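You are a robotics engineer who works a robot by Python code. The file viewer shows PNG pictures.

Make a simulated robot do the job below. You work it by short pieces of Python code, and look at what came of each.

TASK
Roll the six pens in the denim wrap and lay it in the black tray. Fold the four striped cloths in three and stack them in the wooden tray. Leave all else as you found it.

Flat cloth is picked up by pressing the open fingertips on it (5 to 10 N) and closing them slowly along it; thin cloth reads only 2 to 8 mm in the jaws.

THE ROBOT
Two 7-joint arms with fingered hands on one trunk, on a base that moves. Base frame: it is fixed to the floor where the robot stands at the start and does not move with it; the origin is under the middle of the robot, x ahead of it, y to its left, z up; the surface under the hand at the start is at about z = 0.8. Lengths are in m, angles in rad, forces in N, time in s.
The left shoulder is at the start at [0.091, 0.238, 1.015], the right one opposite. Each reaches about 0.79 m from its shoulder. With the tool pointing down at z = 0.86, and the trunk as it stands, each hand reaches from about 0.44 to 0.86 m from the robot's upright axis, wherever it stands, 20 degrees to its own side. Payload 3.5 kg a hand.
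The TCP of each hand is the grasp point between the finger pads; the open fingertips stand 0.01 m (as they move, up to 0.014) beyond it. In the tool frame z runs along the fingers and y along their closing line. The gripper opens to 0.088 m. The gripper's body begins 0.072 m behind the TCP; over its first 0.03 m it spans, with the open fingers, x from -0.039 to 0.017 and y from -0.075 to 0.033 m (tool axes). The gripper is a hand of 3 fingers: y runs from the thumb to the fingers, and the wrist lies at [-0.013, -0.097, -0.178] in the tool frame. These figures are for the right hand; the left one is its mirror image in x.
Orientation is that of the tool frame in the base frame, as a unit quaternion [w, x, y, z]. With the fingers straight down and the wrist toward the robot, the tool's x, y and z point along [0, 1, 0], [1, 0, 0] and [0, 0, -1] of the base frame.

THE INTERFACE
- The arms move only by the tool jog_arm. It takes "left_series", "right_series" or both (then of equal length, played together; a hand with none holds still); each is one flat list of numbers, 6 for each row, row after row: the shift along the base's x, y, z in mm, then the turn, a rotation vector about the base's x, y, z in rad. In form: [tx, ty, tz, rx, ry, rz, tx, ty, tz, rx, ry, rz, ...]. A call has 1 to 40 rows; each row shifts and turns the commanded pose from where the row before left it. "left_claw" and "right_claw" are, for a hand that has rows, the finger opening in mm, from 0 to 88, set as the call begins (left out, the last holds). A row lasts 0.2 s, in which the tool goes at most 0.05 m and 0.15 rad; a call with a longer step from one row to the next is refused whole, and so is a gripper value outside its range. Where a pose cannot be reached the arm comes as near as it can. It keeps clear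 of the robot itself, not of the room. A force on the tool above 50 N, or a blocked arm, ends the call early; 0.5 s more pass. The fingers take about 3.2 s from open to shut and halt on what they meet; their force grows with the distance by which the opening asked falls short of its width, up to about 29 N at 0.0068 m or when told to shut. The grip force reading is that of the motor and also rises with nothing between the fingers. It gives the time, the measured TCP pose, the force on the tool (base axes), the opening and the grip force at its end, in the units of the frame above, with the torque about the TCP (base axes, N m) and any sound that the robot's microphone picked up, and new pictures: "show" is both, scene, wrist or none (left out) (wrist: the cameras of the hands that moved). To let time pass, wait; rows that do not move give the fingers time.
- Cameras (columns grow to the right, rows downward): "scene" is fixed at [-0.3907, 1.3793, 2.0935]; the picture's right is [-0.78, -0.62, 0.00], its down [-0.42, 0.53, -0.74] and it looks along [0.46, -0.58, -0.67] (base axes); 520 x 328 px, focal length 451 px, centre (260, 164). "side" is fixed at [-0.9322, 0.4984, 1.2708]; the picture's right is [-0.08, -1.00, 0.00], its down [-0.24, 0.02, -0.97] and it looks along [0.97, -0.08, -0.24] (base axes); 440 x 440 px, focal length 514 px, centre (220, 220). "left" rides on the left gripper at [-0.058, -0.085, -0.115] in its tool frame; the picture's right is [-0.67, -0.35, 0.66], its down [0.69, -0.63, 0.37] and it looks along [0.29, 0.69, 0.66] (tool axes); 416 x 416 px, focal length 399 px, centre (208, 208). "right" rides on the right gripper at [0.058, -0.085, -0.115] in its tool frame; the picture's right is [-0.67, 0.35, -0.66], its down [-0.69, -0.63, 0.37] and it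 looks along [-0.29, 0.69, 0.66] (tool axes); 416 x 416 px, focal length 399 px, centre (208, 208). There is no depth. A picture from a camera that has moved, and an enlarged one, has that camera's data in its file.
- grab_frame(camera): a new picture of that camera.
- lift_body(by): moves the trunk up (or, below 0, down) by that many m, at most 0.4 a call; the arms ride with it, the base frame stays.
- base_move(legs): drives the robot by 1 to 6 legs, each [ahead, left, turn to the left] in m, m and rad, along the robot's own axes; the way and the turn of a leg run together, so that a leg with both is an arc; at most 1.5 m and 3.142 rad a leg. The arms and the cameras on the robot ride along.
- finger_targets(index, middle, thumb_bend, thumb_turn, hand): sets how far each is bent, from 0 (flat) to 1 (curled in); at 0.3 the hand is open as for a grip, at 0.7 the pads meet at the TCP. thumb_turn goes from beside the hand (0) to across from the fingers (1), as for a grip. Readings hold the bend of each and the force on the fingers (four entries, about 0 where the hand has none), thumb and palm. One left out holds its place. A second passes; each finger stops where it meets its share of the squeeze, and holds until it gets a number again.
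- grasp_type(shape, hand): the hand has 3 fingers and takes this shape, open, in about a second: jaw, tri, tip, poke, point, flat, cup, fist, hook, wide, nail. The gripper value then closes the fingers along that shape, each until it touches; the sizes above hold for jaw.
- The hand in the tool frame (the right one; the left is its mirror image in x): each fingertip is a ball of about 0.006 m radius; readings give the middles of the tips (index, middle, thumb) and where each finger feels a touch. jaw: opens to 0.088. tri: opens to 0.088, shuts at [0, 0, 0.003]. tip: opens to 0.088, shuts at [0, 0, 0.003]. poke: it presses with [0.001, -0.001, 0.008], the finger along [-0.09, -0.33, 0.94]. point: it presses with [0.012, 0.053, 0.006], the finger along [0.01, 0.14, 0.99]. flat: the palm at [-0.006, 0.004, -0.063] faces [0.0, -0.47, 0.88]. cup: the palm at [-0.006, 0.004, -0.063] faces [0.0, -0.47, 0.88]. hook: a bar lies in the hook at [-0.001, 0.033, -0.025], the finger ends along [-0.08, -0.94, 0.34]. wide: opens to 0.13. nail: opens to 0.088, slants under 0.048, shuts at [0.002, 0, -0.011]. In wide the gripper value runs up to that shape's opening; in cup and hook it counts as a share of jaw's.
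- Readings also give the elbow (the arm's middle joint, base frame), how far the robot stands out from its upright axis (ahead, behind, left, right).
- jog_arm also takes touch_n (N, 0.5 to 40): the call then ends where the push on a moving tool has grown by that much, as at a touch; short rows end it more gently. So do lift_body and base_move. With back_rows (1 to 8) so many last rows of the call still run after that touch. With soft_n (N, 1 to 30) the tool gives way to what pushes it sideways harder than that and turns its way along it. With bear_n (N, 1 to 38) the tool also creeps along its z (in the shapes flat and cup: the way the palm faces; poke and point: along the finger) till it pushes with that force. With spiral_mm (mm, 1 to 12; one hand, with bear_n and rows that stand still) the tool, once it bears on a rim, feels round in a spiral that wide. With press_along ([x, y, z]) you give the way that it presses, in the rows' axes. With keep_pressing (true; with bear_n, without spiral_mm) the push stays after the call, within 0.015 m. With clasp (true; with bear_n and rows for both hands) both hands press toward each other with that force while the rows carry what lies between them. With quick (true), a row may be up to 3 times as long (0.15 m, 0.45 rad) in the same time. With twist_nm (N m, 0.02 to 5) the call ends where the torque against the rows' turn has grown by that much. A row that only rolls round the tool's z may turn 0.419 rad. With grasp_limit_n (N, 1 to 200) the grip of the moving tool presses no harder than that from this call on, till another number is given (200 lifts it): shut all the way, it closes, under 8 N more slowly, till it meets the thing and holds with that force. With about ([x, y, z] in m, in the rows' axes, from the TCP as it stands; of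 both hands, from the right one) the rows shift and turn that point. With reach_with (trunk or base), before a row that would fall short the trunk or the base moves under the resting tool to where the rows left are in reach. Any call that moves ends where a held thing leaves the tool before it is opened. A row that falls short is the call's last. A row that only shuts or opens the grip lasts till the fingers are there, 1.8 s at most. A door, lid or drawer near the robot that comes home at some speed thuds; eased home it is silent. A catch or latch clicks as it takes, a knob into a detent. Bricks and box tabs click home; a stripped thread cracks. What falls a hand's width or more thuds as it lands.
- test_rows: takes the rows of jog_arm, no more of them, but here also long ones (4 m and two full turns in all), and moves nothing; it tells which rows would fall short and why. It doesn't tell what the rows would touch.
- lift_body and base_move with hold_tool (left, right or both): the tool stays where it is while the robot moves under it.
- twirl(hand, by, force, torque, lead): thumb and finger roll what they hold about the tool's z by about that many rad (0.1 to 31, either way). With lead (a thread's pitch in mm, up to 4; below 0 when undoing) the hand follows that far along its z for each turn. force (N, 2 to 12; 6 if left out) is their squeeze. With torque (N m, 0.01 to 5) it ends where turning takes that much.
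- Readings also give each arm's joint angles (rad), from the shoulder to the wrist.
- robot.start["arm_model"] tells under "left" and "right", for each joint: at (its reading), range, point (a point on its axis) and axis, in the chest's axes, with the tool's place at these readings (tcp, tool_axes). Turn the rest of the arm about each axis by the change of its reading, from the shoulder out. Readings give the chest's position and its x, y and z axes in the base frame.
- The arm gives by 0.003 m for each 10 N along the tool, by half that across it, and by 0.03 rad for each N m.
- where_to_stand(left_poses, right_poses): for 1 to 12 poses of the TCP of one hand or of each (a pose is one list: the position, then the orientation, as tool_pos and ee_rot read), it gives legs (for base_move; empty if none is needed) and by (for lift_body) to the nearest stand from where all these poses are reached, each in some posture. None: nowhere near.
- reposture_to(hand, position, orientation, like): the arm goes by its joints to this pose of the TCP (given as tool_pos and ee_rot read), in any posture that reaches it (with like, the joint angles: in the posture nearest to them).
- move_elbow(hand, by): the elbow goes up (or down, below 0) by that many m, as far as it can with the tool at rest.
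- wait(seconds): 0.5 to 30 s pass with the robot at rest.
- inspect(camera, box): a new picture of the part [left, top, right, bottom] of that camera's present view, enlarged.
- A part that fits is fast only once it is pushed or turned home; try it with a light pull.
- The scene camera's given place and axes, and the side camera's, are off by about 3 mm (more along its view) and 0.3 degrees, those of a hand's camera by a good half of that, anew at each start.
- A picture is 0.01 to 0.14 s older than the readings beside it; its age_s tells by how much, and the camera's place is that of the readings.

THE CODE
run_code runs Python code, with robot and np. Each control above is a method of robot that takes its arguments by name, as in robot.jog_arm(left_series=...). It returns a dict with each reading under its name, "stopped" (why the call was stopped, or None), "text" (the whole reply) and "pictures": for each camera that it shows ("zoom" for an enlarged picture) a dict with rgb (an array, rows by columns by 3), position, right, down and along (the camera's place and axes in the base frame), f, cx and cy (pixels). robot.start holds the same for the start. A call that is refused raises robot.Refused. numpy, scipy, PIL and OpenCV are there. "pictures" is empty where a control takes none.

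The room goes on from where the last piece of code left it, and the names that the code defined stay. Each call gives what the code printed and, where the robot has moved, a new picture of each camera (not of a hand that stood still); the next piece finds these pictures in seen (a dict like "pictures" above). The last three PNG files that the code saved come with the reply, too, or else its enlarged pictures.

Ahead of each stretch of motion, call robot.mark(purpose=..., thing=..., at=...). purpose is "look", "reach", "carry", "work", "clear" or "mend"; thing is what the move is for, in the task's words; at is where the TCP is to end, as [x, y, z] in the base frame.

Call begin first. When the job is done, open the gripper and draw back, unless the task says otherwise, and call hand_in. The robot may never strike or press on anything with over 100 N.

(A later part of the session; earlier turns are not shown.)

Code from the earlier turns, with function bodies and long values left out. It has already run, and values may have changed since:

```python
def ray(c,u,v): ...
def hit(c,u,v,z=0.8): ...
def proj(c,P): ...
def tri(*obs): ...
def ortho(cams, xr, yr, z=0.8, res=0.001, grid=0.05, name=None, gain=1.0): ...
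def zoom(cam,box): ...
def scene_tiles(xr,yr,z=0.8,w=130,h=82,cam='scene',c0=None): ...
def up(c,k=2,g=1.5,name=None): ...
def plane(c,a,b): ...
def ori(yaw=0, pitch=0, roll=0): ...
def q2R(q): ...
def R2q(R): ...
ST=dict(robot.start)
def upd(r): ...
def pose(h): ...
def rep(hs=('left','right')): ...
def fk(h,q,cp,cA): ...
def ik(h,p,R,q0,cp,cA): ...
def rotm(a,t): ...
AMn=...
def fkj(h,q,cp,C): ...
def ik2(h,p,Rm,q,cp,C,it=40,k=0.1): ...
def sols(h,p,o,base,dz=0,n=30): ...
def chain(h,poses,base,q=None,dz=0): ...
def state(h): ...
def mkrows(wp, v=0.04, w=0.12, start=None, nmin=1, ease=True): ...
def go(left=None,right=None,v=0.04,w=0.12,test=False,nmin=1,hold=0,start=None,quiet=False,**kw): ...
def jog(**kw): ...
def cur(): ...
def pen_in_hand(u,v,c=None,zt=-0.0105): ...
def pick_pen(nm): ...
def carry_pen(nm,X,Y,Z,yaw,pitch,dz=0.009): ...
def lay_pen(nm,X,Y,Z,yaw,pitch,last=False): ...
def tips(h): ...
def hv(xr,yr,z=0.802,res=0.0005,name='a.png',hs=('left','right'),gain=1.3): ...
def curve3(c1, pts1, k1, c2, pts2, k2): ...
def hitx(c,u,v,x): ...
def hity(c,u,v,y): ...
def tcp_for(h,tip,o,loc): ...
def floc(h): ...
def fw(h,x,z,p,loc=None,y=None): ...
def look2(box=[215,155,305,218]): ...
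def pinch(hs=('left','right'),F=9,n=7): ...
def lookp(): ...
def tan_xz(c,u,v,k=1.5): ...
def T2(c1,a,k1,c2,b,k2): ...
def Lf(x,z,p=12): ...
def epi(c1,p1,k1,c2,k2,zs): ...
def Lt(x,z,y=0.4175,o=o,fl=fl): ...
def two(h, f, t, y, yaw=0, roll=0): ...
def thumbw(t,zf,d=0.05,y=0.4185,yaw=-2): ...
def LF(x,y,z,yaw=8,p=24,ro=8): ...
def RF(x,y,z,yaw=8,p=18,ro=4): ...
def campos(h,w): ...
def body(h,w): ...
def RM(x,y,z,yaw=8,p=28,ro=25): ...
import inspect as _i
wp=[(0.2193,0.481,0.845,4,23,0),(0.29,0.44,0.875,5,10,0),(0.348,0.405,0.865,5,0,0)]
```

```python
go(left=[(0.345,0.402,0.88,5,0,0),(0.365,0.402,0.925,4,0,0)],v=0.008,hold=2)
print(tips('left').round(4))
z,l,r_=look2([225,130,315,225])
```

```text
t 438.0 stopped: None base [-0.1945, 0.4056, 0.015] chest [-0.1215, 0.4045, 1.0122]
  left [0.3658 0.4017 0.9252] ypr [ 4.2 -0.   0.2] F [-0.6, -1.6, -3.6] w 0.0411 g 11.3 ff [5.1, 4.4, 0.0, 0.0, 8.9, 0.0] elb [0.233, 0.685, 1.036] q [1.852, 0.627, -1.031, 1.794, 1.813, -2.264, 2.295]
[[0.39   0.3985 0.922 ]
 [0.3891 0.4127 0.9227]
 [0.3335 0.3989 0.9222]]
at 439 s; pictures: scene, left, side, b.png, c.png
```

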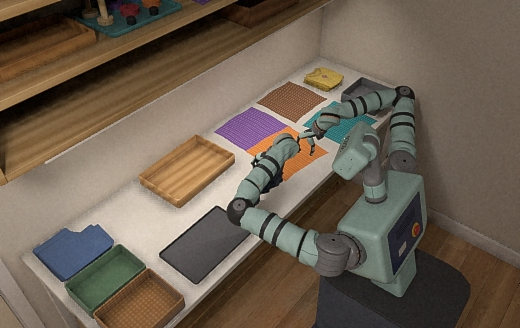

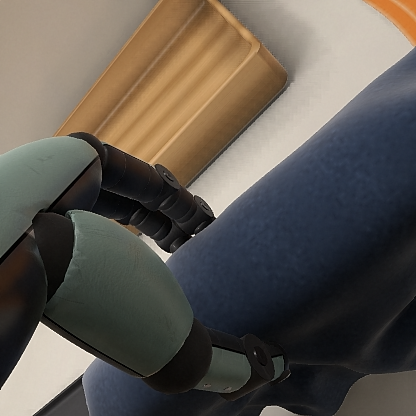

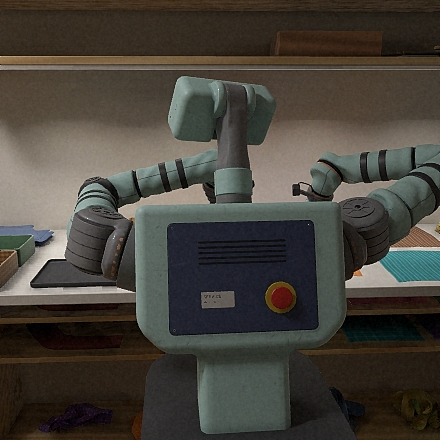

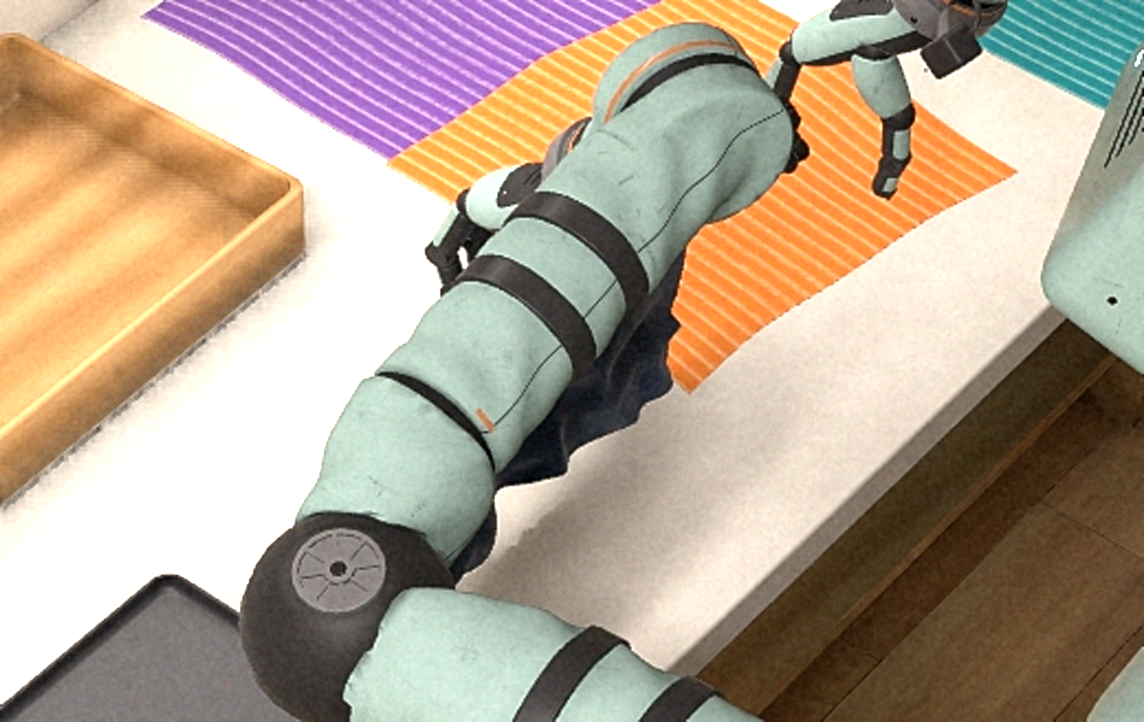

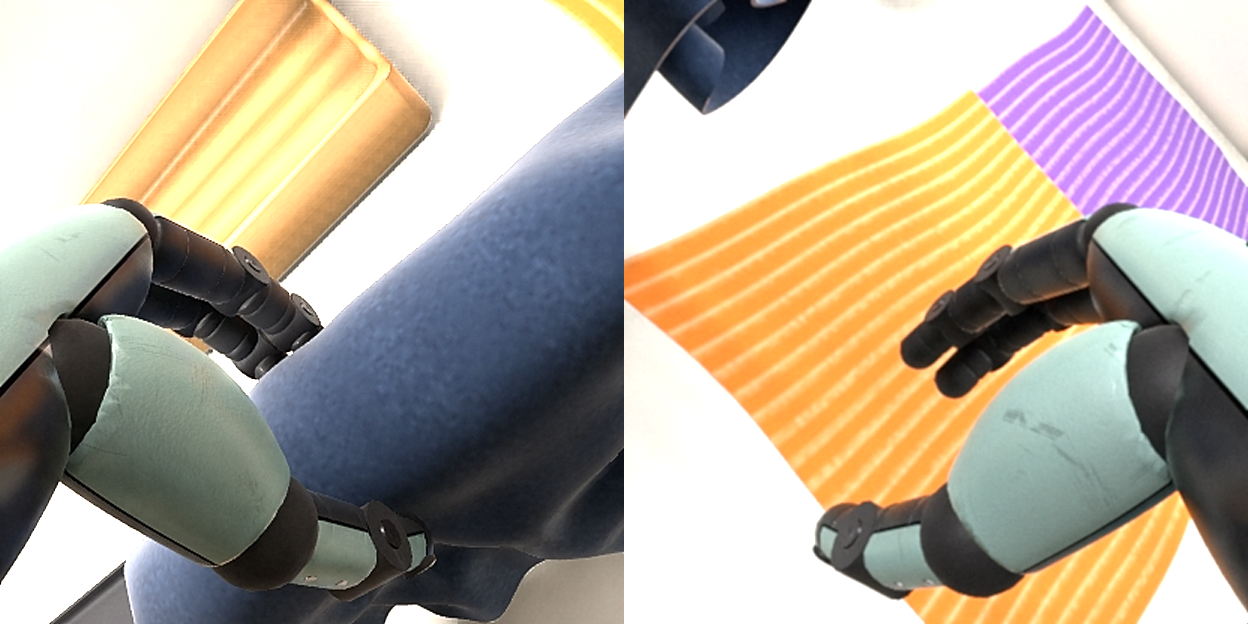

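```python
zz=zoom('right',[0,0,140,110]);up(zz,2.2,2.2,'a.png')
z=zoom('scene',[250,160,295,205]);up(z,2.2,2.5,'b.png')
print(hit(r_,(55,75),0.86) if True else 0, r_['position'])
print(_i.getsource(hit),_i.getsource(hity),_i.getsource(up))
```

```text
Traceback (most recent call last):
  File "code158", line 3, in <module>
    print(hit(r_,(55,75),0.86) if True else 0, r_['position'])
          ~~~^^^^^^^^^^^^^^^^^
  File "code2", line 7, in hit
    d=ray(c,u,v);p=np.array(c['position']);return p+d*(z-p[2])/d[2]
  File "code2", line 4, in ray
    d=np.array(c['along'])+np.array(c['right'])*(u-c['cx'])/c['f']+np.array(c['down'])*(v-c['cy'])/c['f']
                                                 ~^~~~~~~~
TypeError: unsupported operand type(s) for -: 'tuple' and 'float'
at 443 s; pictures: a.png, b.png
```

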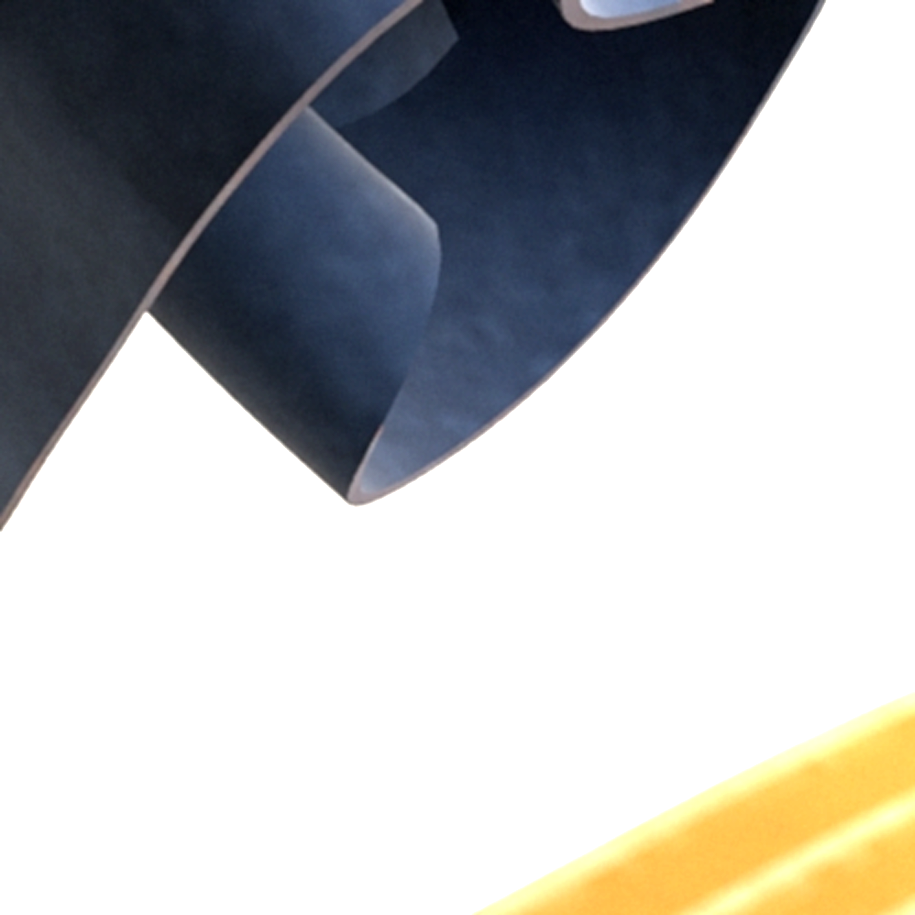

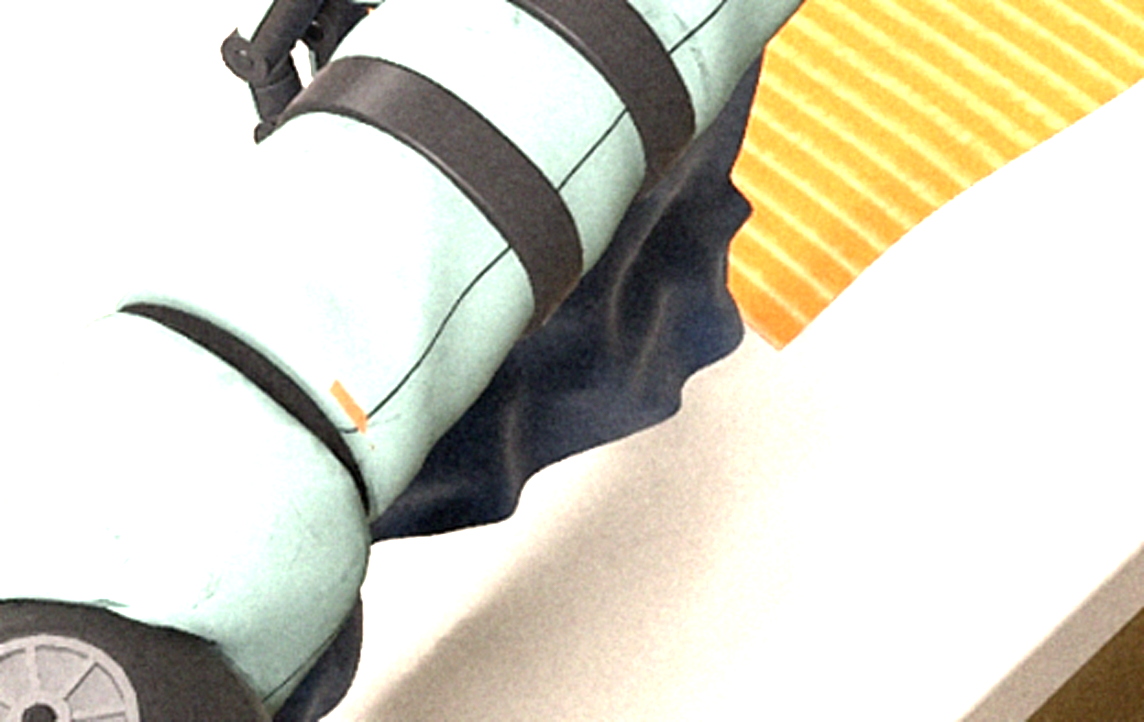

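```python
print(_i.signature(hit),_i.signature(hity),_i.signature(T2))
for p in [(456,38),(345,125),(436,230),(355,498),(600,330),(820,0),(580,25),(415,0),(300,105),(150,305),(0,525)]:
    print(p,[hity(zz,p[0]/2.2,p[1]/2.2,y).round(3).tolist() for y in (0.285,0.30)])
for p in [(745,335),(680,410),(515,515),(380,538),(350,680)]:
    print(p,[hitx(z,p[0]/2.2,p[1]/2.2,x).round(3).tolist() for x in (0.32,0.335)])
print(zz['position'])
```

```text
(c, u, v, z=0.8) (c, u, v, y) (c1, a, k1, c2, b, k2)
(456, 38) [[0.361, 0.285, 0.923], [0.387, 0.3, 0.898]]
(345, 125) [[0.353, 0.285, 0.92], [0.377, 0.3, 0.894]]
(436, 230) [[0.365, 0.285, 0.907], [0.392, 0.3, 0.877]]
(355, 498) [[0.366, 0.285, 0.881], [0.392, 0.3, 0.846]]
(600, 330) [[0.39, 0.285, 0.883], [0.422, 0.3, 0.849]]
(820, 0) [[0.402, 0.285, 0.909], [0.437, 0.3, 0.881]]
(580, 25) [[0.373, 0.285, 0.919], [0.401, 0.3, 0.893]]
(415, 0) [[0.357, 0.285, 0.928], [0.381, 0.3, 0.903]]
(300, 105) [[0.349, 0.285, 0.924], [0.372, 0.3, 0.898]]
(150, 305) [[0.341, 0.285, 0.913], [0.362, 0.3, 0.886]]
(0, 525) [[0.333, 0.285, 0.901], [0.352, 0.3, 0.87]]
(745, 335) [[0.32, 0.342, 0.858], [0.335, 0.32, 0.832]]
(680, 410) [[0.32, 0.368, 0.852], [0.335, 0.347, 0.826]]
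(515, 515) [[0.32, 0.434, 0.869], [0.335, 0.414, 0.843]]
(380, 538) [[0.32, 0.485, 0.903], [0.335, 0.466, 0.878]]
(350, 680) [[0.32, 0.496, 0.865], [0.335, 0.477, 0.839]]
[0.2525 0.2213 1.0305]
at 443 s; pictures: none, as the robot has not moved
```

```python
wp=[(0.42,0.52,0.925,2,0,0),(0.455,0.66,0.915,-1,0,0),(0.458,0.706,0.895,-1.5,0,0)]
go(left=wp+[(0.40,0.706,0.853,-1.5,3,0),(0.378,0.706,0.82,-1.5,6,0)],test=True)
robot.mark(purpose='carry',thing='denim wrap with the six pens',at=[0.378,0.706,0.82])
go(left=wp,v=0.02,hold=1)
print(tips('left').round(4))
z=zoom('scene',[150,180,260,295]);up(z,2.2,1.9,'b.png')
sd=zoom('side',[10,190,130,300]);up(sd,2.2,2.2,'c.png')
```

```text
12 rows: every row is in reach
left fingertips at the last pose, as now bent (base frame): [[0.401, 0.7, 0.815], [0.401, 0.714, 0.815], [0.345, 0.707, 0.82]]
t 450.2 stopped: None base [-0.1945, 0.4056, 0.015] chest [-0.1216, 0.4057, 1.0122]
  left [0.4576 0.7063 0.8954] ypr [-1.8  0.   0. ] F [1.4, -1.9, -3.1] w 0.0411 g 11.0 ff [5.2, 4.4, 0.1, 0.0, 7.2, 0.0] elb [0.133, 0.862, 0.962] q [1.251, 1.133, -0.463, 1.663, 1.574, -1.759, 1.124]
[[0.4813 0.7006 0.8922]
 [0.4819 0.7148 0.8929]
 [0.4252 0.7069 0.8924]]
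at 450 s; pictures: scene, left, side, b.png, c.png
```

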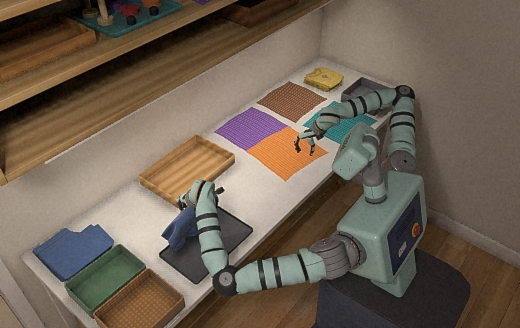

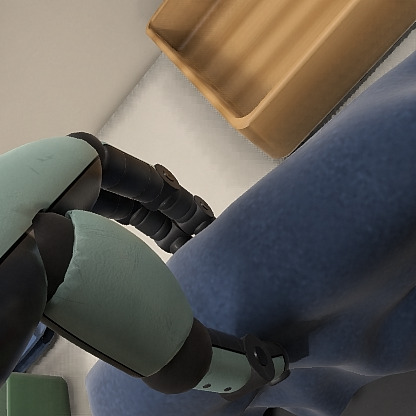

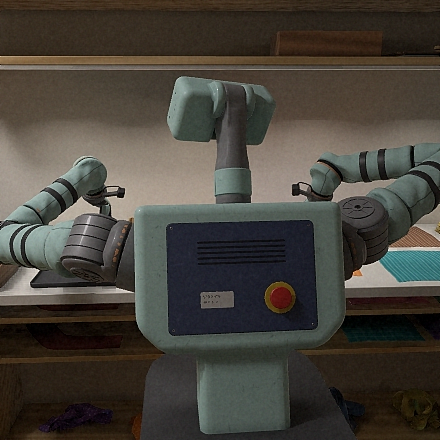

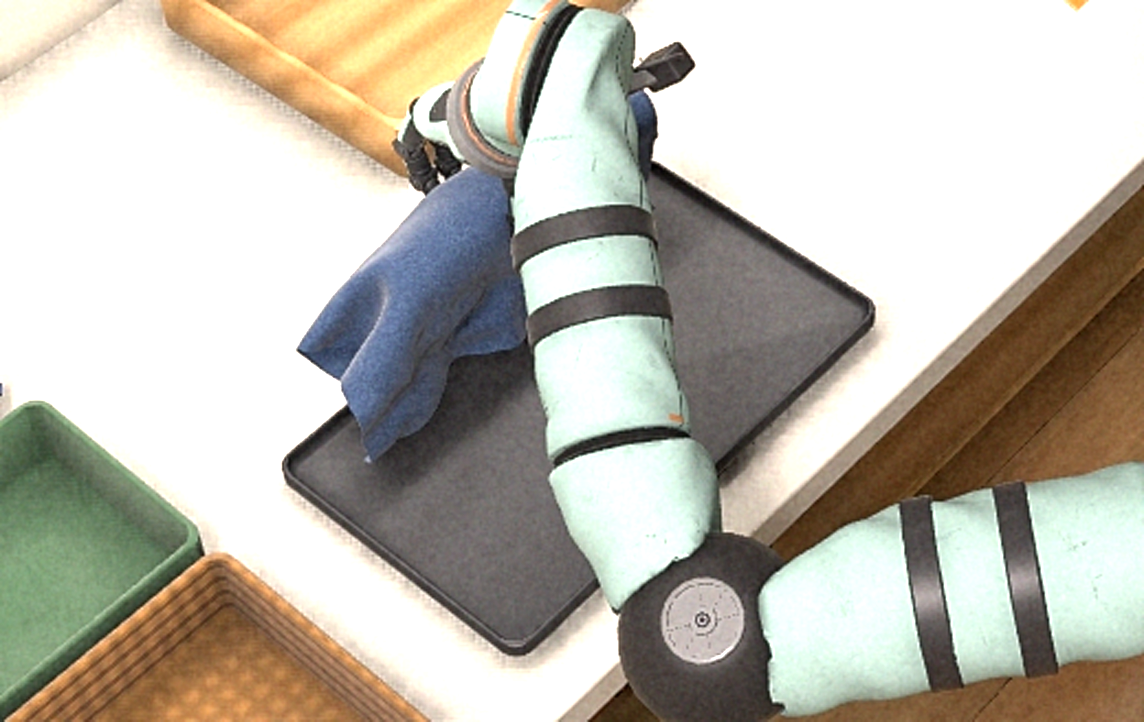

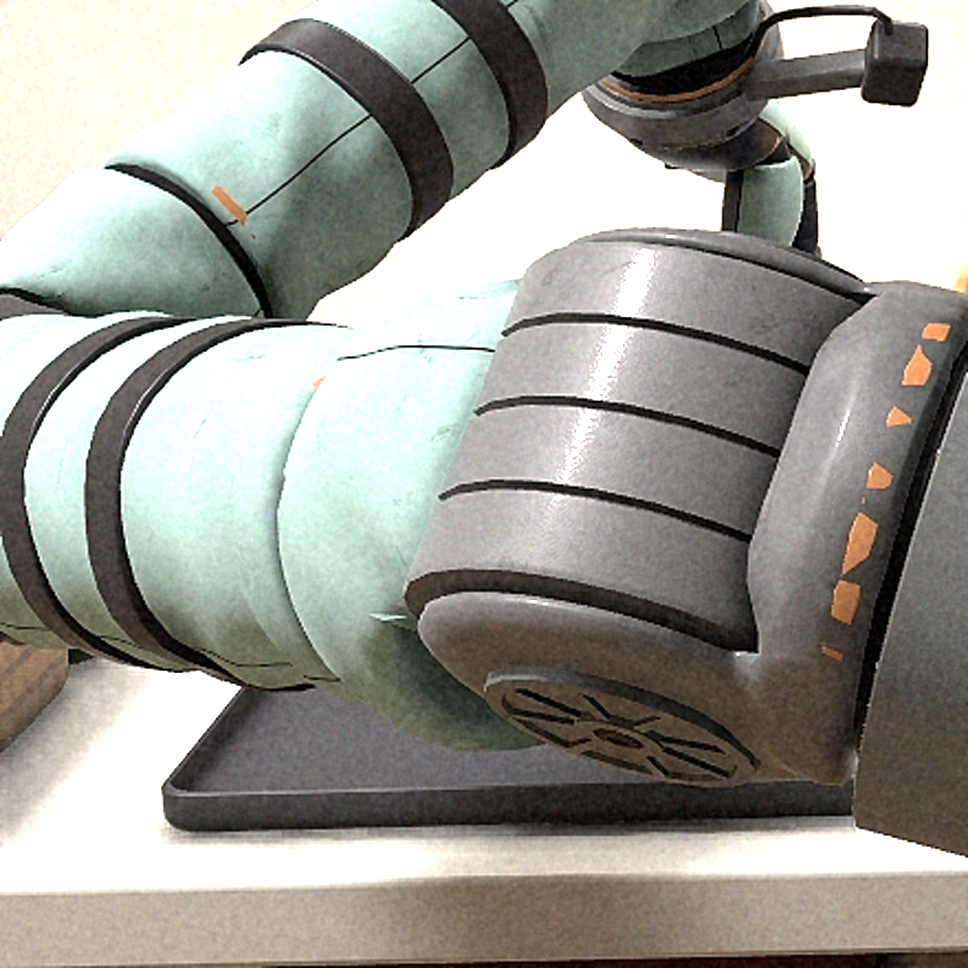

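```python
k=2.2
for p in [(283,462),(515,648),(876,312),(655,165)]: print('rim',hit(z,p[0]/k,p[1]/k,0.815).round(3))
for p in [(368,462),(300,349),(430,425),(455,358),(520,345),(650,92),(650,170)]:
    print(p,[hit(z,p[0]/k,p[1]/k,h_).round(3).tolist() for h_ in (0.806,0.82,0.84,0.87)])
```

```text
rim [0.468 0.862 0.815]
rim [0.285 0.867 0.815]
rim [0.28  0.577 0.815]
rim [0.457 0.572 0.815]
(368, 462) [[0.437, 0.829, 0.806], [0.428, 0.835, 0.82], [0.415, 0.843, 0.84], [0.396, 0.856, 0.87]]
(300, 349) [[0.526, 0.798, 0.806], [0.516, 0.805, 0.82], [0.502, 0.814, 0.84], [0.481, 0.827, 0.87]]
(430, 425) [[0.429, 0.79, 0.806], [0.42, 0.796, 0.82], [0.407, 0.805, 0.84], [0.388, 0.819, 0.87]]
(455, 358) [[0.452, 0.748, 0.806], [0.443, 0.754, 0.82], [0.429, 0.764, 0.84], [0.41, 0.779, 0.87]]
(520, 345) [[0.429, 0.718, 0.806], [0.42, 0.725, 0.82], [0.408, 0.735, 0.84], [0.388, 0.75, 0.87]]
(650, 92) [[0.507, 0.522, 0.806], [0.497, 0.532, 0.82], [0.483, 0.545, 0.84], [0.462, 0.565, 0.87]]
(650, 170) [[0.462, 0.571, 0.806], [0.453, 0.58, 0.82], [0.44, 0.592, 0.84], [0.42, 0.611, 0.87]]
at 450 s; pictures: none, as the robot has not moved
```

```python
wp=[(0.45,0.718,0.893,-1.5,0,0),(0.432,0.718,0.878,-1.5,0,0),(0.402,0.718,0.861,-1.5,2,0),(0.385,0.718,0.842,-1.5,4,0),(0.377,0.718,0.826,-1.5,5,0)]
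go(left=wp,v=0.008,hold=1)
print(tips('left').round(4))
z=zoom('scene',[155,195,255,290]);up(z,2.2,1.9,'b.png')
l=robot.grab_frame(camera='left')['pictures']['left'];up(l,2,1.9,'c.png')
```

```text
t 454.2 stopped: None base [-0.1945, 0.4056, 0.015] chest [-0.1218, 0.4057, 1.0122]
  left [0.3763 0.7175 0.8257] ypr [-1.5  5.1 -0.2] F [0.7, 0.3, -1.7] w 0.0414 g 10.8 ff [5.0, 4.3, 0.0, 0.1, 7.0, 0.0] elb [0.071, 0.905, 0.951] q [0.956, 1.297, -0.422, 1.958, 1.583, -1.658, 1.23]
[[0.3997 0.7119 0.8204]
 [0.4002 0.7262 0.8211]
 [0.3438 0.718  0.8256]]
at 454 s; pictures: scene, left, side, b.png, c.png
```

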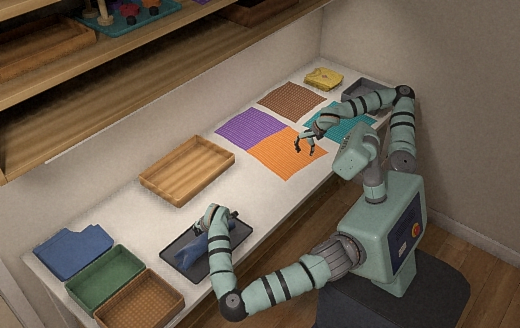

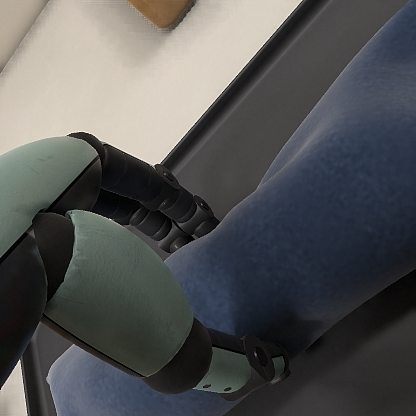

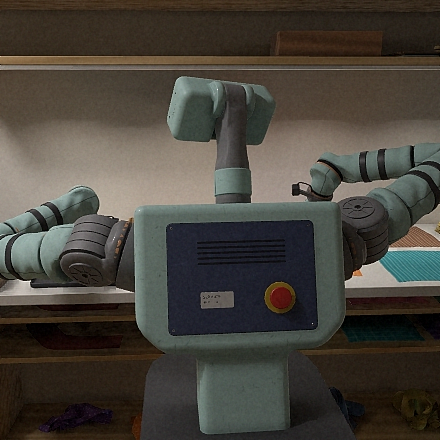

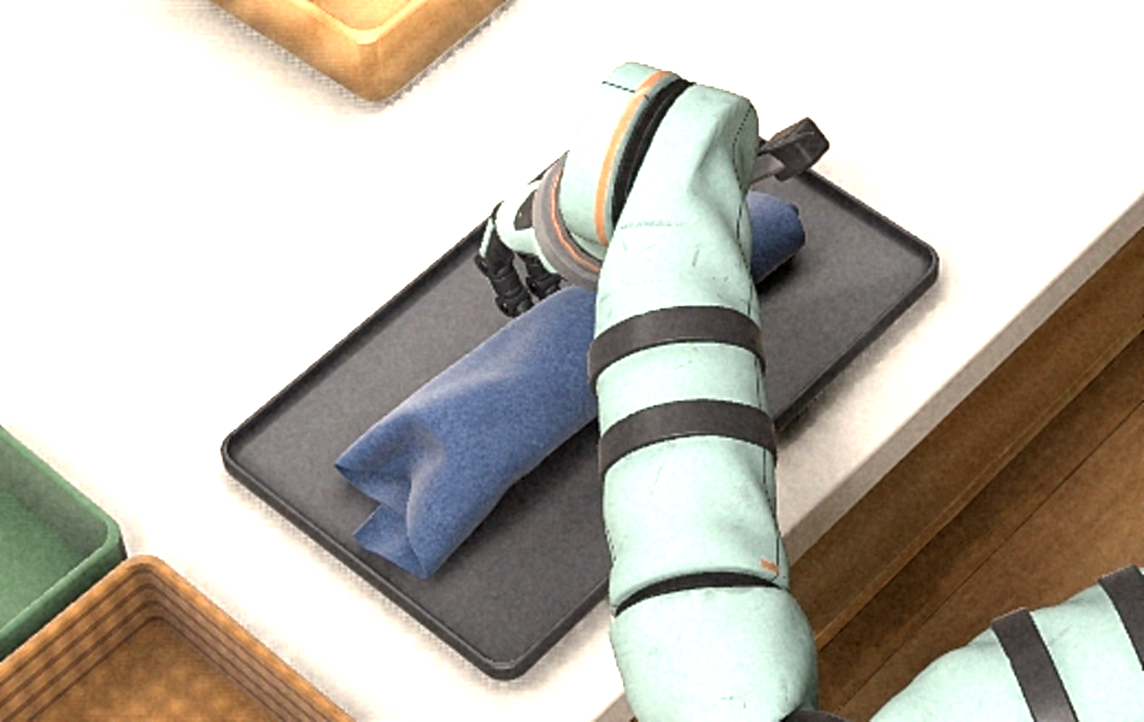

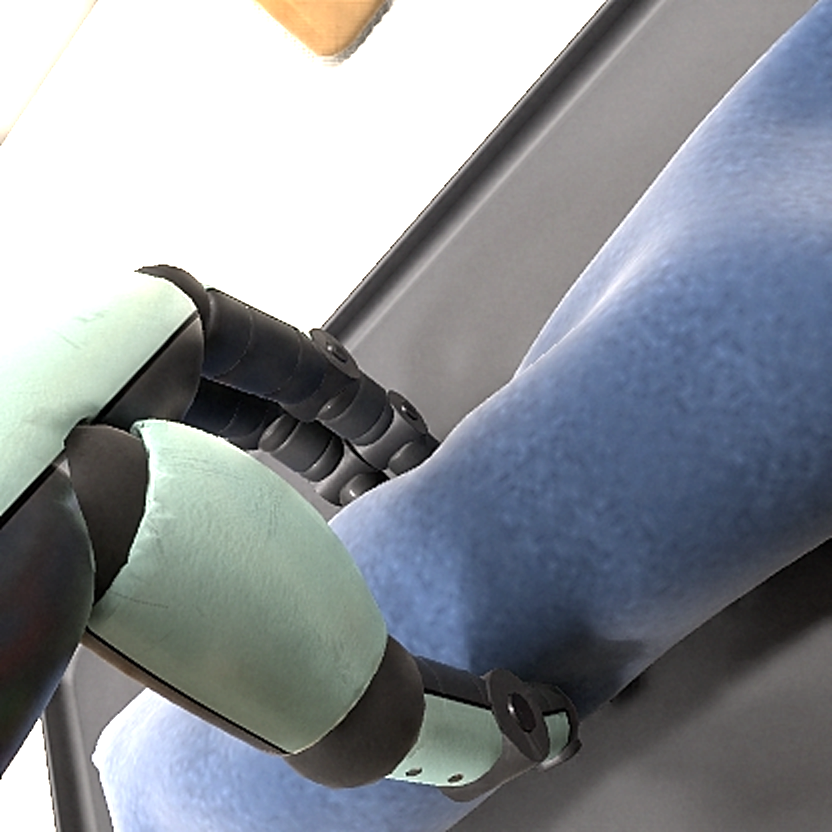

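```python
go(left=[(0.377,0.714,0.8205,-1.5,3,0)],v=0.002,hold=2)
print(tips('left').round(4))
robot.mark(purpose='clear',thing='denim wrap with the six pens',at=[0.38,0.714,0.90])
jog(left_series=[0.]*6*8,left_claw=76)
print(tips('left').round(4))
l=robot.grab_frame(camera='left')['pictures']['left'];up(l,2,1.9,'c.png')
```

```text
t 455.6 stopped: None base [-0.1945, 0.4056, 0.015] chest [-0.1221, 0.4057, 1.0122]
  left [0.3774 0.7143 0.8211] ypr [-1.4  3.2  0.2] F [-2.1, 2.7, 0.9] w 0.0411 g 10.7 ff [4.8, 4.0, 0.0, 0.0, 9.6, 0.0] elb [0.069, 0.905, 0.946] q [0.932, 1.288, -0.417, 1.979, 1.524, -1.63, 1.239]
[[0.401  0.7087 0.8166]
 [0.4014 0.723  0.8173]
 [0.3449 0.7147 0.8199]]
t 458.1 stopped: None base [-0.1945, 0.4056, 0.015] chest [-0.122, 0.4058, 1.0122]
  left [0.3775 0.7143 0.8208] ypr [-1.5  3.3  0.2] F [-0.4, 2.2, -0.5] w 0.0751 g 0.1 ff [0.1, 0.0, 0.0, 0.0, 0.0, 0.1] elb [0.069, 0.905, 0.946] q [0.932, 1.286, -0.417, 1.979, 1.525, -1.63, 1.239]
[[0.4207 0.7081 0.8145]
 [0.4216 0.7232 0.8155]
 [0.3337 0.7154 0.8211]]
at 458 s; pictures: scene, left, side, c.png
```

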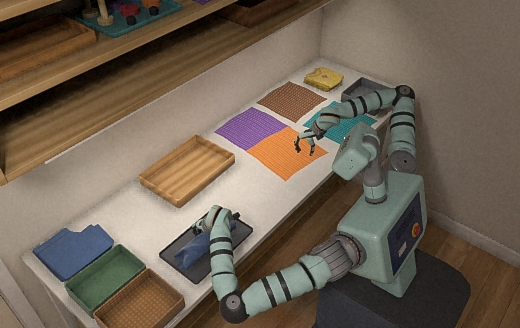

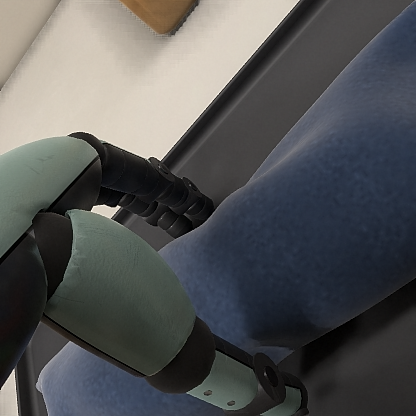

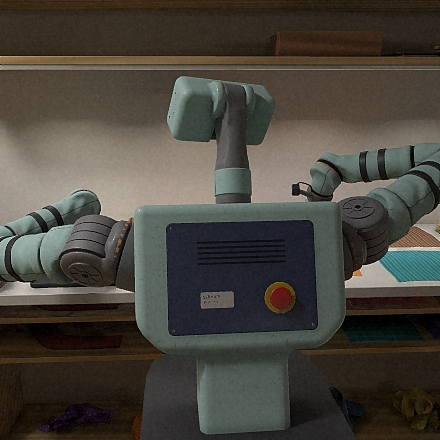

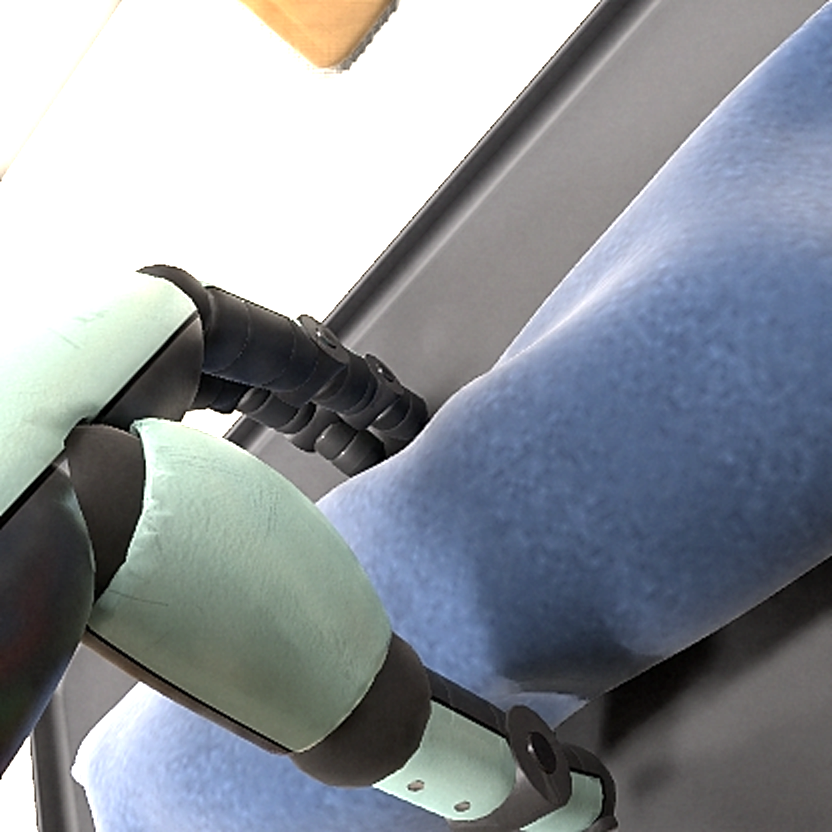

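```python
robot.mark(purpose='clear',thing='denim wrap with the six pens',at=[0.36,0.50,0.90])
go(left=[(0.378,0.714,0.85,-1.5,3,0),(0.375,0.69,0.89,-1.5,2,0),(0.36,0.50,0.90,-3,0,0)],v=0.03,left_claw=80)
z=zoom('scene',[155,195,255,290]);up(z,2.2,1.9,'b.png')
l=robot.grab_frame(camera='left')['pictures']['left'];up(l,2,1.9,'c.png')
sd=zoom('side',[20,220,140,300]);up(sd,2.2,2.2,'a.png')
```

```text
t 461.1 stopped: None base [-0.1945, 0.4056, 0.015] chest [-0.1218, 0.4049, 1.0125]
  left [0.3601 0.4996 0.8995] ypr [-2.6 -0.  -0.2] F [-0.5, -0.8, -1.8] w 0.0803 g 0.1 ff [0.0, 0.1, 0.1, 0.0, 0.1, 0.1] elb [0.199, 0.785, 0.992] q [1.58, 0.904, -0.852, 2.049, 1.705, -2.128, 1.99]
at 461 s; pictures: scene, left, side, b.png, c.png, a.png
```

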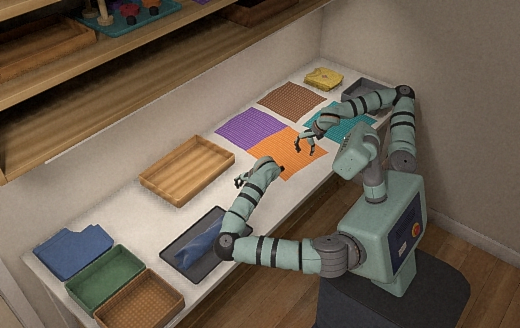

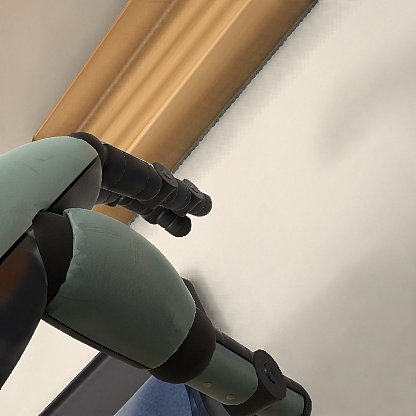

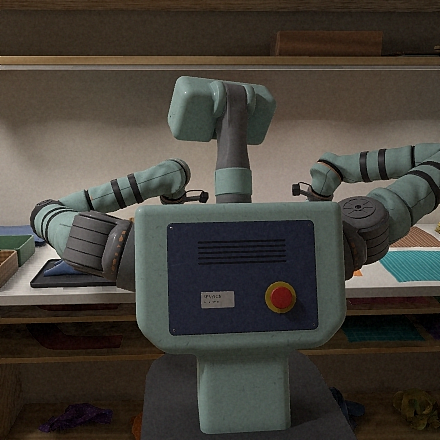

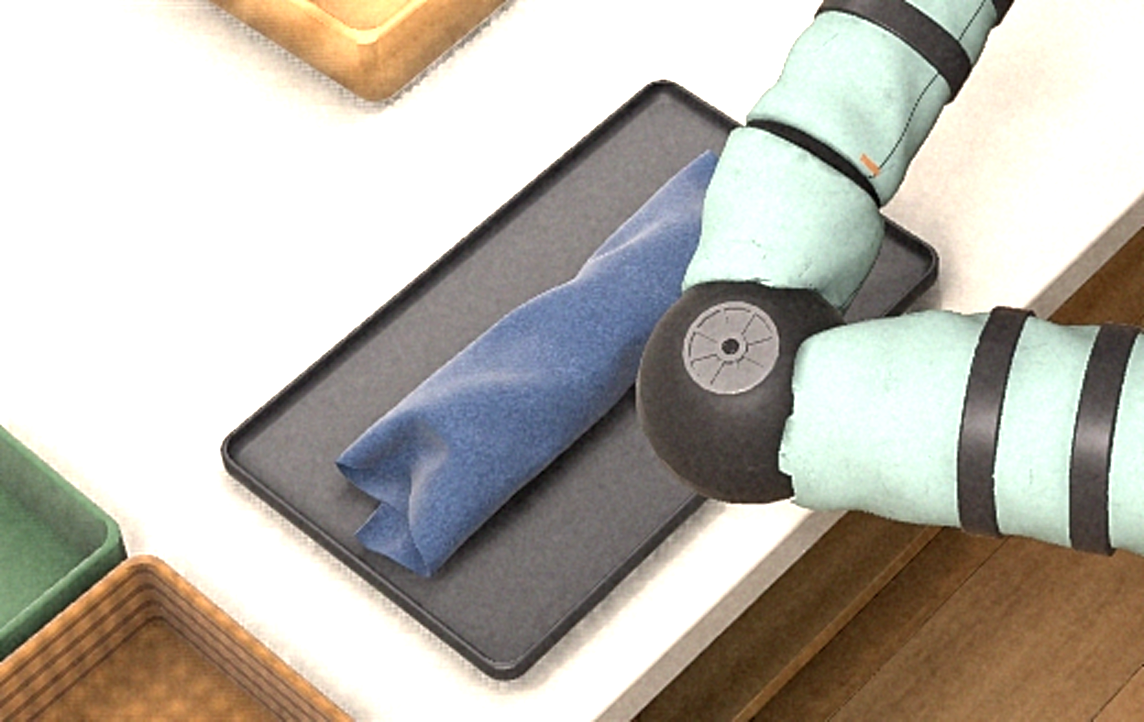

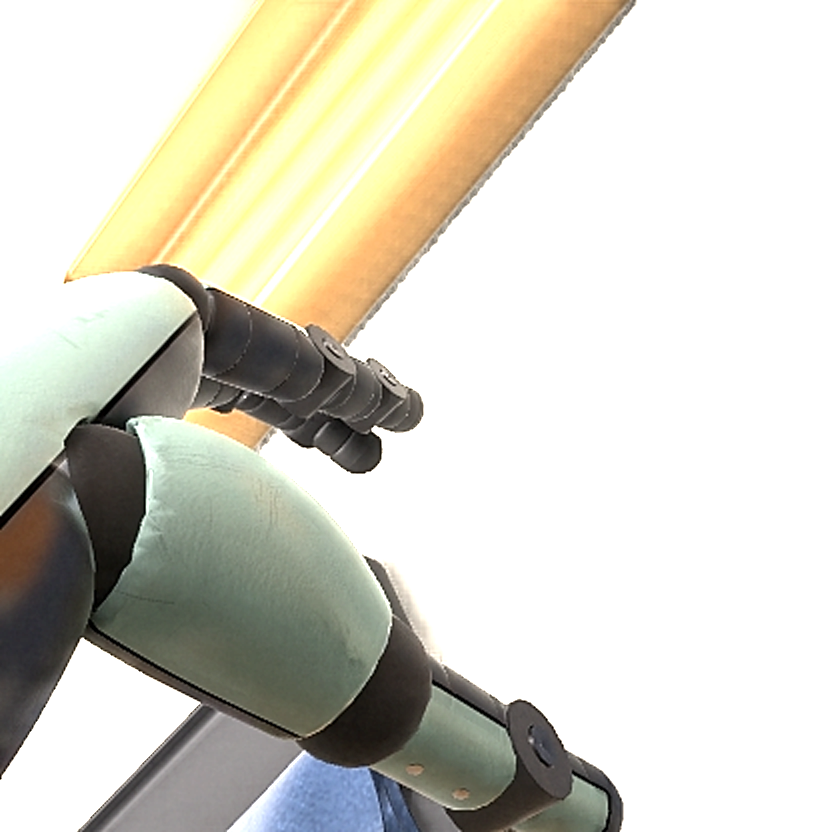

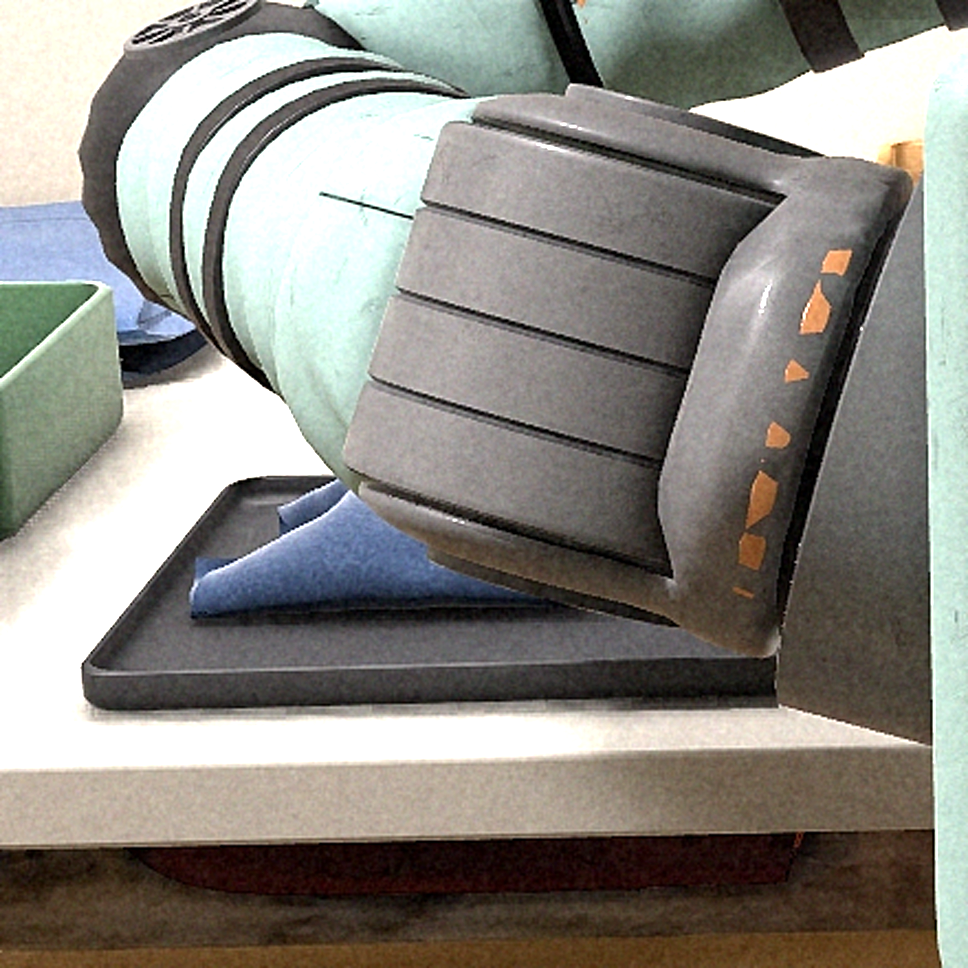

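```python
print([k for k in ST.keys()])
print({k:ST[k] for k in ST if 'stand' in k or 'trunk' in k or 'chest' in k})
zs=[zoom('scene',b) for b in ([205,75,295,165],[240,110,330,200],[250,70,340,160],[130,125,245,215],[295,85,385,175])]
im=ortho([zs[3],zs[4],zs[0],zs[2],zs[1]],(0.2,0.85),(-0.4,0.7),z=0.802,res=0.001,name='a.png',gain=1.3)
```

```text
['stopped', 'text', 'time', 'left_tool_pos', 'left_ee_rot', 'left_ft_force', 'left_torque', 'left_width', 'left_grip_force', 'left_shape', 'left_bend', 'left_finger forces', 'left_fingertips', 'left_joint angles', 'left_elbow', 'right_tool_pos', 'right_ee_rot', 'right_ft_force', 'right_torque', 'right_width', 'right_grip_force', 'right_shape', 'right_bend', 'right_finger forces', 'right_fingertips', 'right_joint angles', 'right_elbow', 'trunk travel left (down, up)', 'robot x, y, heading', 'stands out', 'chest position', 'chest axes', 'pictures', 'arm_model', "left joints allow a turn about the tool's z of", 'left_touch', 'stopped in row 7 (left hand)', 'left_mean force', 'right_mean force', 'stopped in row 4 (left hand)', "right joints allow a turn about the tool's z of", 'stopped in row 7 (right hand)', 'right_touch', 'stopped in row 4 (right hand)', 'stopped in row 8 (left hand)', 'stopped in row 5 (left hand)']
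{'trunk travel left (down, up)': [-0.103, 0.352], 'stands out': [0.62, 0.25, 0.44, 0.56], 'chest position': [-0.1218, 0.4049, 1.0125], 'chest axes': [[0.9464, 0.0132, -0.3227], [-0.0137, 0.9999, 0.0006], [0.3227, 0.0038, 0.9465]]}
(xr, yr, z=0.8, w=130, h=82, cam='scene', c0=None)
at 461 s; pictures: a.png
```

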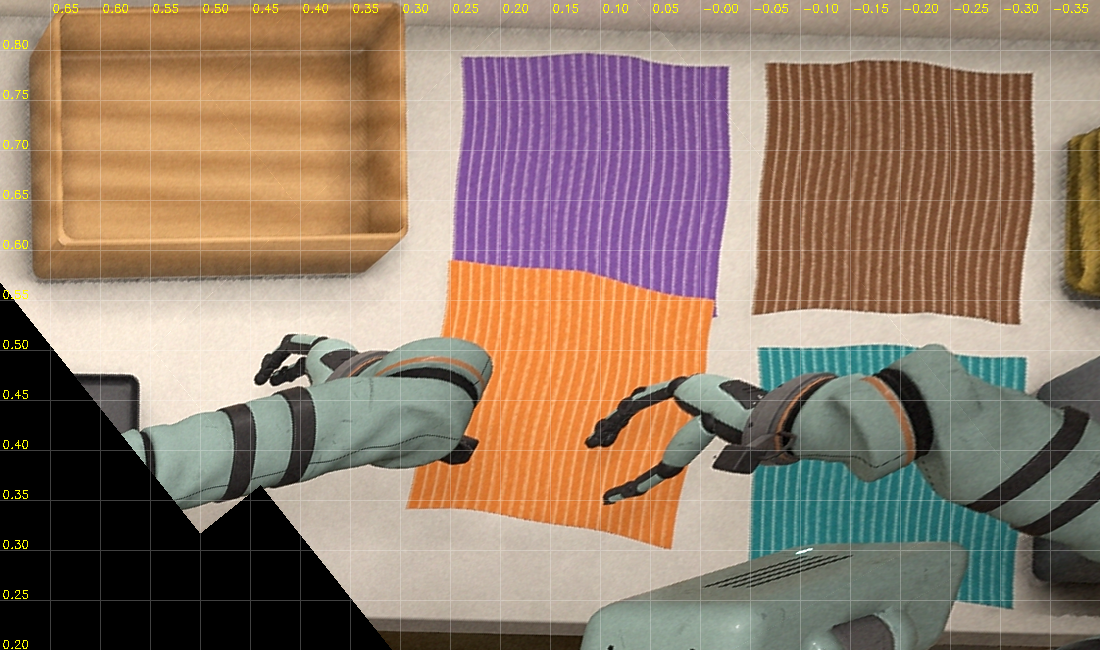

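```python
print(robot.start['chest position'],robot.start['stands out'],robot.start['left_joint angles'],robot.start['right_joint angles'])
print(AMn['left']['rg'].round(2).tolist());print(AMn['right']['rg'].round(2).tolist())
def PP(yc,dy,L): return [((x,yc+dy,z),(-1.5,p,0)) for x,z,p in L]
Lt=[(0.70,1.07,-25),(0.735,1.02,-25),(0.65,0.94,-15),(0.735,0.86,-10),(0.68,0.82,0)]
for base in [(0,0.47),(-0.05,0.47),(0,0.35)]:
    print('base',base)
    chain('left',PP(0.497,0.108,Lt),base);chain('right',PP(0.497,-0.108,Lt),base)
```

```text
[0.068, 0.0019, 1.0151] [0.52, 0.24, 0.57, 0.3] [-0.841, 1.124, 1.492, 2.342, 2.117, -1.491, 0.651] [2.58, 0.614, -1.524, 1.796, -2.063, 1.744, -1.944]
[[-1.15, 2.97], [-0.4, 2.57], [-2.57, 2.57], [0.03, 2.51], [-2.86, 2.86], [-2.86, 2.86], [-3.0, 3.0]]
[[-1.15, 2.97], [-0.4, 2.57], [-2.57, 2.57], [0.03, 2.51], [-2.86, 2.86], [-2.86, 2.86], [-3.0, 3.0]]
base (0, 0.47)
left (0.7, 0.605, 1.07) (-1.5, -25, 0) err 0.000 q [ 1.79  0.93 -0.79  1.6   1.28 -1.7   1.43] elb [0.4  0.83 1.06]
left (0.735, 0.605, 1.02) (-1.5, -25, 0) err 0.000 q [ 1.72  0.89 -0.85  1.51  1.14 -1.52  1.37] elb [0.4  0.83 1.03]
left (0.65, 0.605, 0.94) (-1.5, -15, 0) err 0.000 q [ 1.66  1.04 -0.99  1.86  1.32 -1.66  1.66] elb [0.38 0.87 1.03]
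left (0.735, 0.605, 0.86) (-1.5, -10, 0) err 0.000 q [ 1.58  0.82 -1.    1.39  1.17 -1.39  1.33] elb [0.41 0.82 0.98]
left (0.68, 0.605, 0.82) (-1.5, 0, 0) err 0.000 q [ 1.55  0.87 -1.04  1.53  1.35 -1.52  1.44] elb [0.4  0.84 0.98]
right (0.7, 0.389, 1.07) (-1.5, -25, 0) err 0.000 q [ 2.46  0.92 -1.8   1.54 -2.34  1.22 -2.09] elb [0.36 0.15 1.2 ]
right (0.735, 0.389, 1.02) (-1.5, -25, 0) err 0.000 q [ 2.38  0.84 -1.87  1.44 -2.37  1.09 -1.99] elb [0.38 0.17 1.18]
right (0.65, 0.389, 0.94) (-1.5, -15, 0) err 0.000 q [ 2.33  0.94 -1.85  1.79 -2.44  1.25 -1.87] elb [0.38 0.14 1.17]
right (0.735, 0.389, 0.86) (-1.5, -10, 0) err 0.000 q [ 2.15  0.72 -1.91  1.31 -2.23  0.97 -2.  ] elb [0.41 0.19 1.11]
right (0.68, 0.389, 0.82) (-1.5, 0, 0) err 0.000 q [ 2.11  0.77 -1.89  1.46 -2.16  1.06 -2.04] elb [0.41 0.17 1.1 ]
base (-0.05, 0.47)
left (0.7, 0.605, 1.07) (-1.5, -25, 0) err 0.000 q [ 1.78  0.79 -0.7   1.34  1.15 -1.6   1.22] elb [0.36 0.8  1.04]
left (0.735, 0.605, 1.02) (-1.5, -25, 0) err 0.000 q [ 1.73  0.73 -0.75  1.21  1.03 -1.41  1.14] elb [0.37 0.79 1.02]
left (0.65, 0.605, 0.94) (-1.5, -15, 0) err 0.000 q [ 1.6   0.9  -0.86  1.62  1.24 -1.62  1.46] elb [0.35 0.84 1.  ]
left (0.735, 0.605, 0.86) (-1.5, -10, 0) err 0.000 q [ 1.61  0.65 -0.88  1.05  1.11 -1.3   1.08] elb [0.37 0.77 0.98]
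left (0.68, 0.605, 0.82) (-1.5, 0, 0) err 0.000 q [ 1.54  0.71 -0.91  1.23  1.28 -1.49  1.21] elb [0.36 0.8  0.96]
right (0.7, 0.389, 1.07) (-1.5, -25, 0) err 0.000 q [ 2.42  0.81 -1.83  1.27 -2.22  1.08 -2.19] elb [0.33 0.18 1.19]
right (0.735, 0.389, 1.02) (-1.5, -25, 0) err 0.000 q [ 2.32  0.72 -1.89  1.13 -2.21  0.95 -2.12] elb [0.35 0.2  1.16]
right (0.65, 0.389, 0.94) (-1.5, -15, 0) err 0.000 q [ 2.3   0.86 -1.87  1.56 -2.33  1.12 -1.96] elb [0.34 0.16 1.16]
right (0.735, 0.389, 0.86) (-1.5, -10, 0) err 0.000 q [ 2.08  0.58 -1.88  0.95 -2.03  0.89 -2.26] elb [0.38 0.22 1.08]
right (0.68, 0.389, 0.82) (-1.5, 0, 0) err 0.000 q [ 2.06  0.65 -1.87  1.15 -2.01  1.   -2.26] elb [0.37 0.2  1.08]
base (0, 0.35)
left (0.7, 0.605, 1.07) (-1.5, -25, 0) err 0.000 q [ 1.58  1.15 -0.57  1.62  1.35 -1.57  1.15] elb [0.36 0.78 1.03]
left (0.735, 0.605, 1.02) (-1.5, -25, 0) err 0.000 q [ 1.54  1.1  -0.65  1.53  1.22 -1.38  1.09] elb [0.36 0.77 1.02]
left (0.65, 0.605, 0.94) (-1.5, -15, 0) err 0.000 q [ 1.39  1.3  -0.73  1.88  1.35 -1.46  1.33] elb [0.32 0.82 1.01]
left (0.735, 0.605, 0.86) (-1.5, -10, 0) err 0.000 q [ 1.41  1.02 -0.82  1.42  1.24 -1.28  1.05] elb [0.37 0.77 0.97]
left (0.68, 0.605, 0.82) (-1.5, 0, 0) err 0.000 q [ 1.37  1.1  -0.88  1.56  1.4  -1.4   1.15] elb [0.35 0.79 0.97]
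right (0.7, 0.389, 1.07) (-1.5, -25, 0) err 0.000 q [ 2.52  0.55 -1.84  1.24 -2.23  1.25 -2.05] elb [0.37 0.15 1.21]
right (0.735, 0.389, 1.02) (-1.5, -25, 0) err 0.000 q [ 2.43  0.47 -1.91  1.12 -2.24  1.13 -1.99] elb [0.39 0.16 1.17]
right (0.65, 0.389, 0.94) (-1.5, -15, 0) err 0.000 q [ 2.41  0.56 -1.89  1.51 -2.29  1.26 -1.81] elb [0.39 0.14 1.18]
right (0.735, 0.389, 0.86) (-1.5, -10, 0) err 0.000 q [ 2.17  0.35 -1.91  0.97 -2.1   1.04 -2.06] elb [0.42 0.18 1.09]
right (0.68, 0.389, 0.82) (-1.5, 0, 0) err 0.000 q [ 2.15  0.41 -1.89  1.15 -2.05  1.12 -2.05] elb [0.42 0.16 1.09]
at 461 s; pictures: none, as the robot has not moved
```

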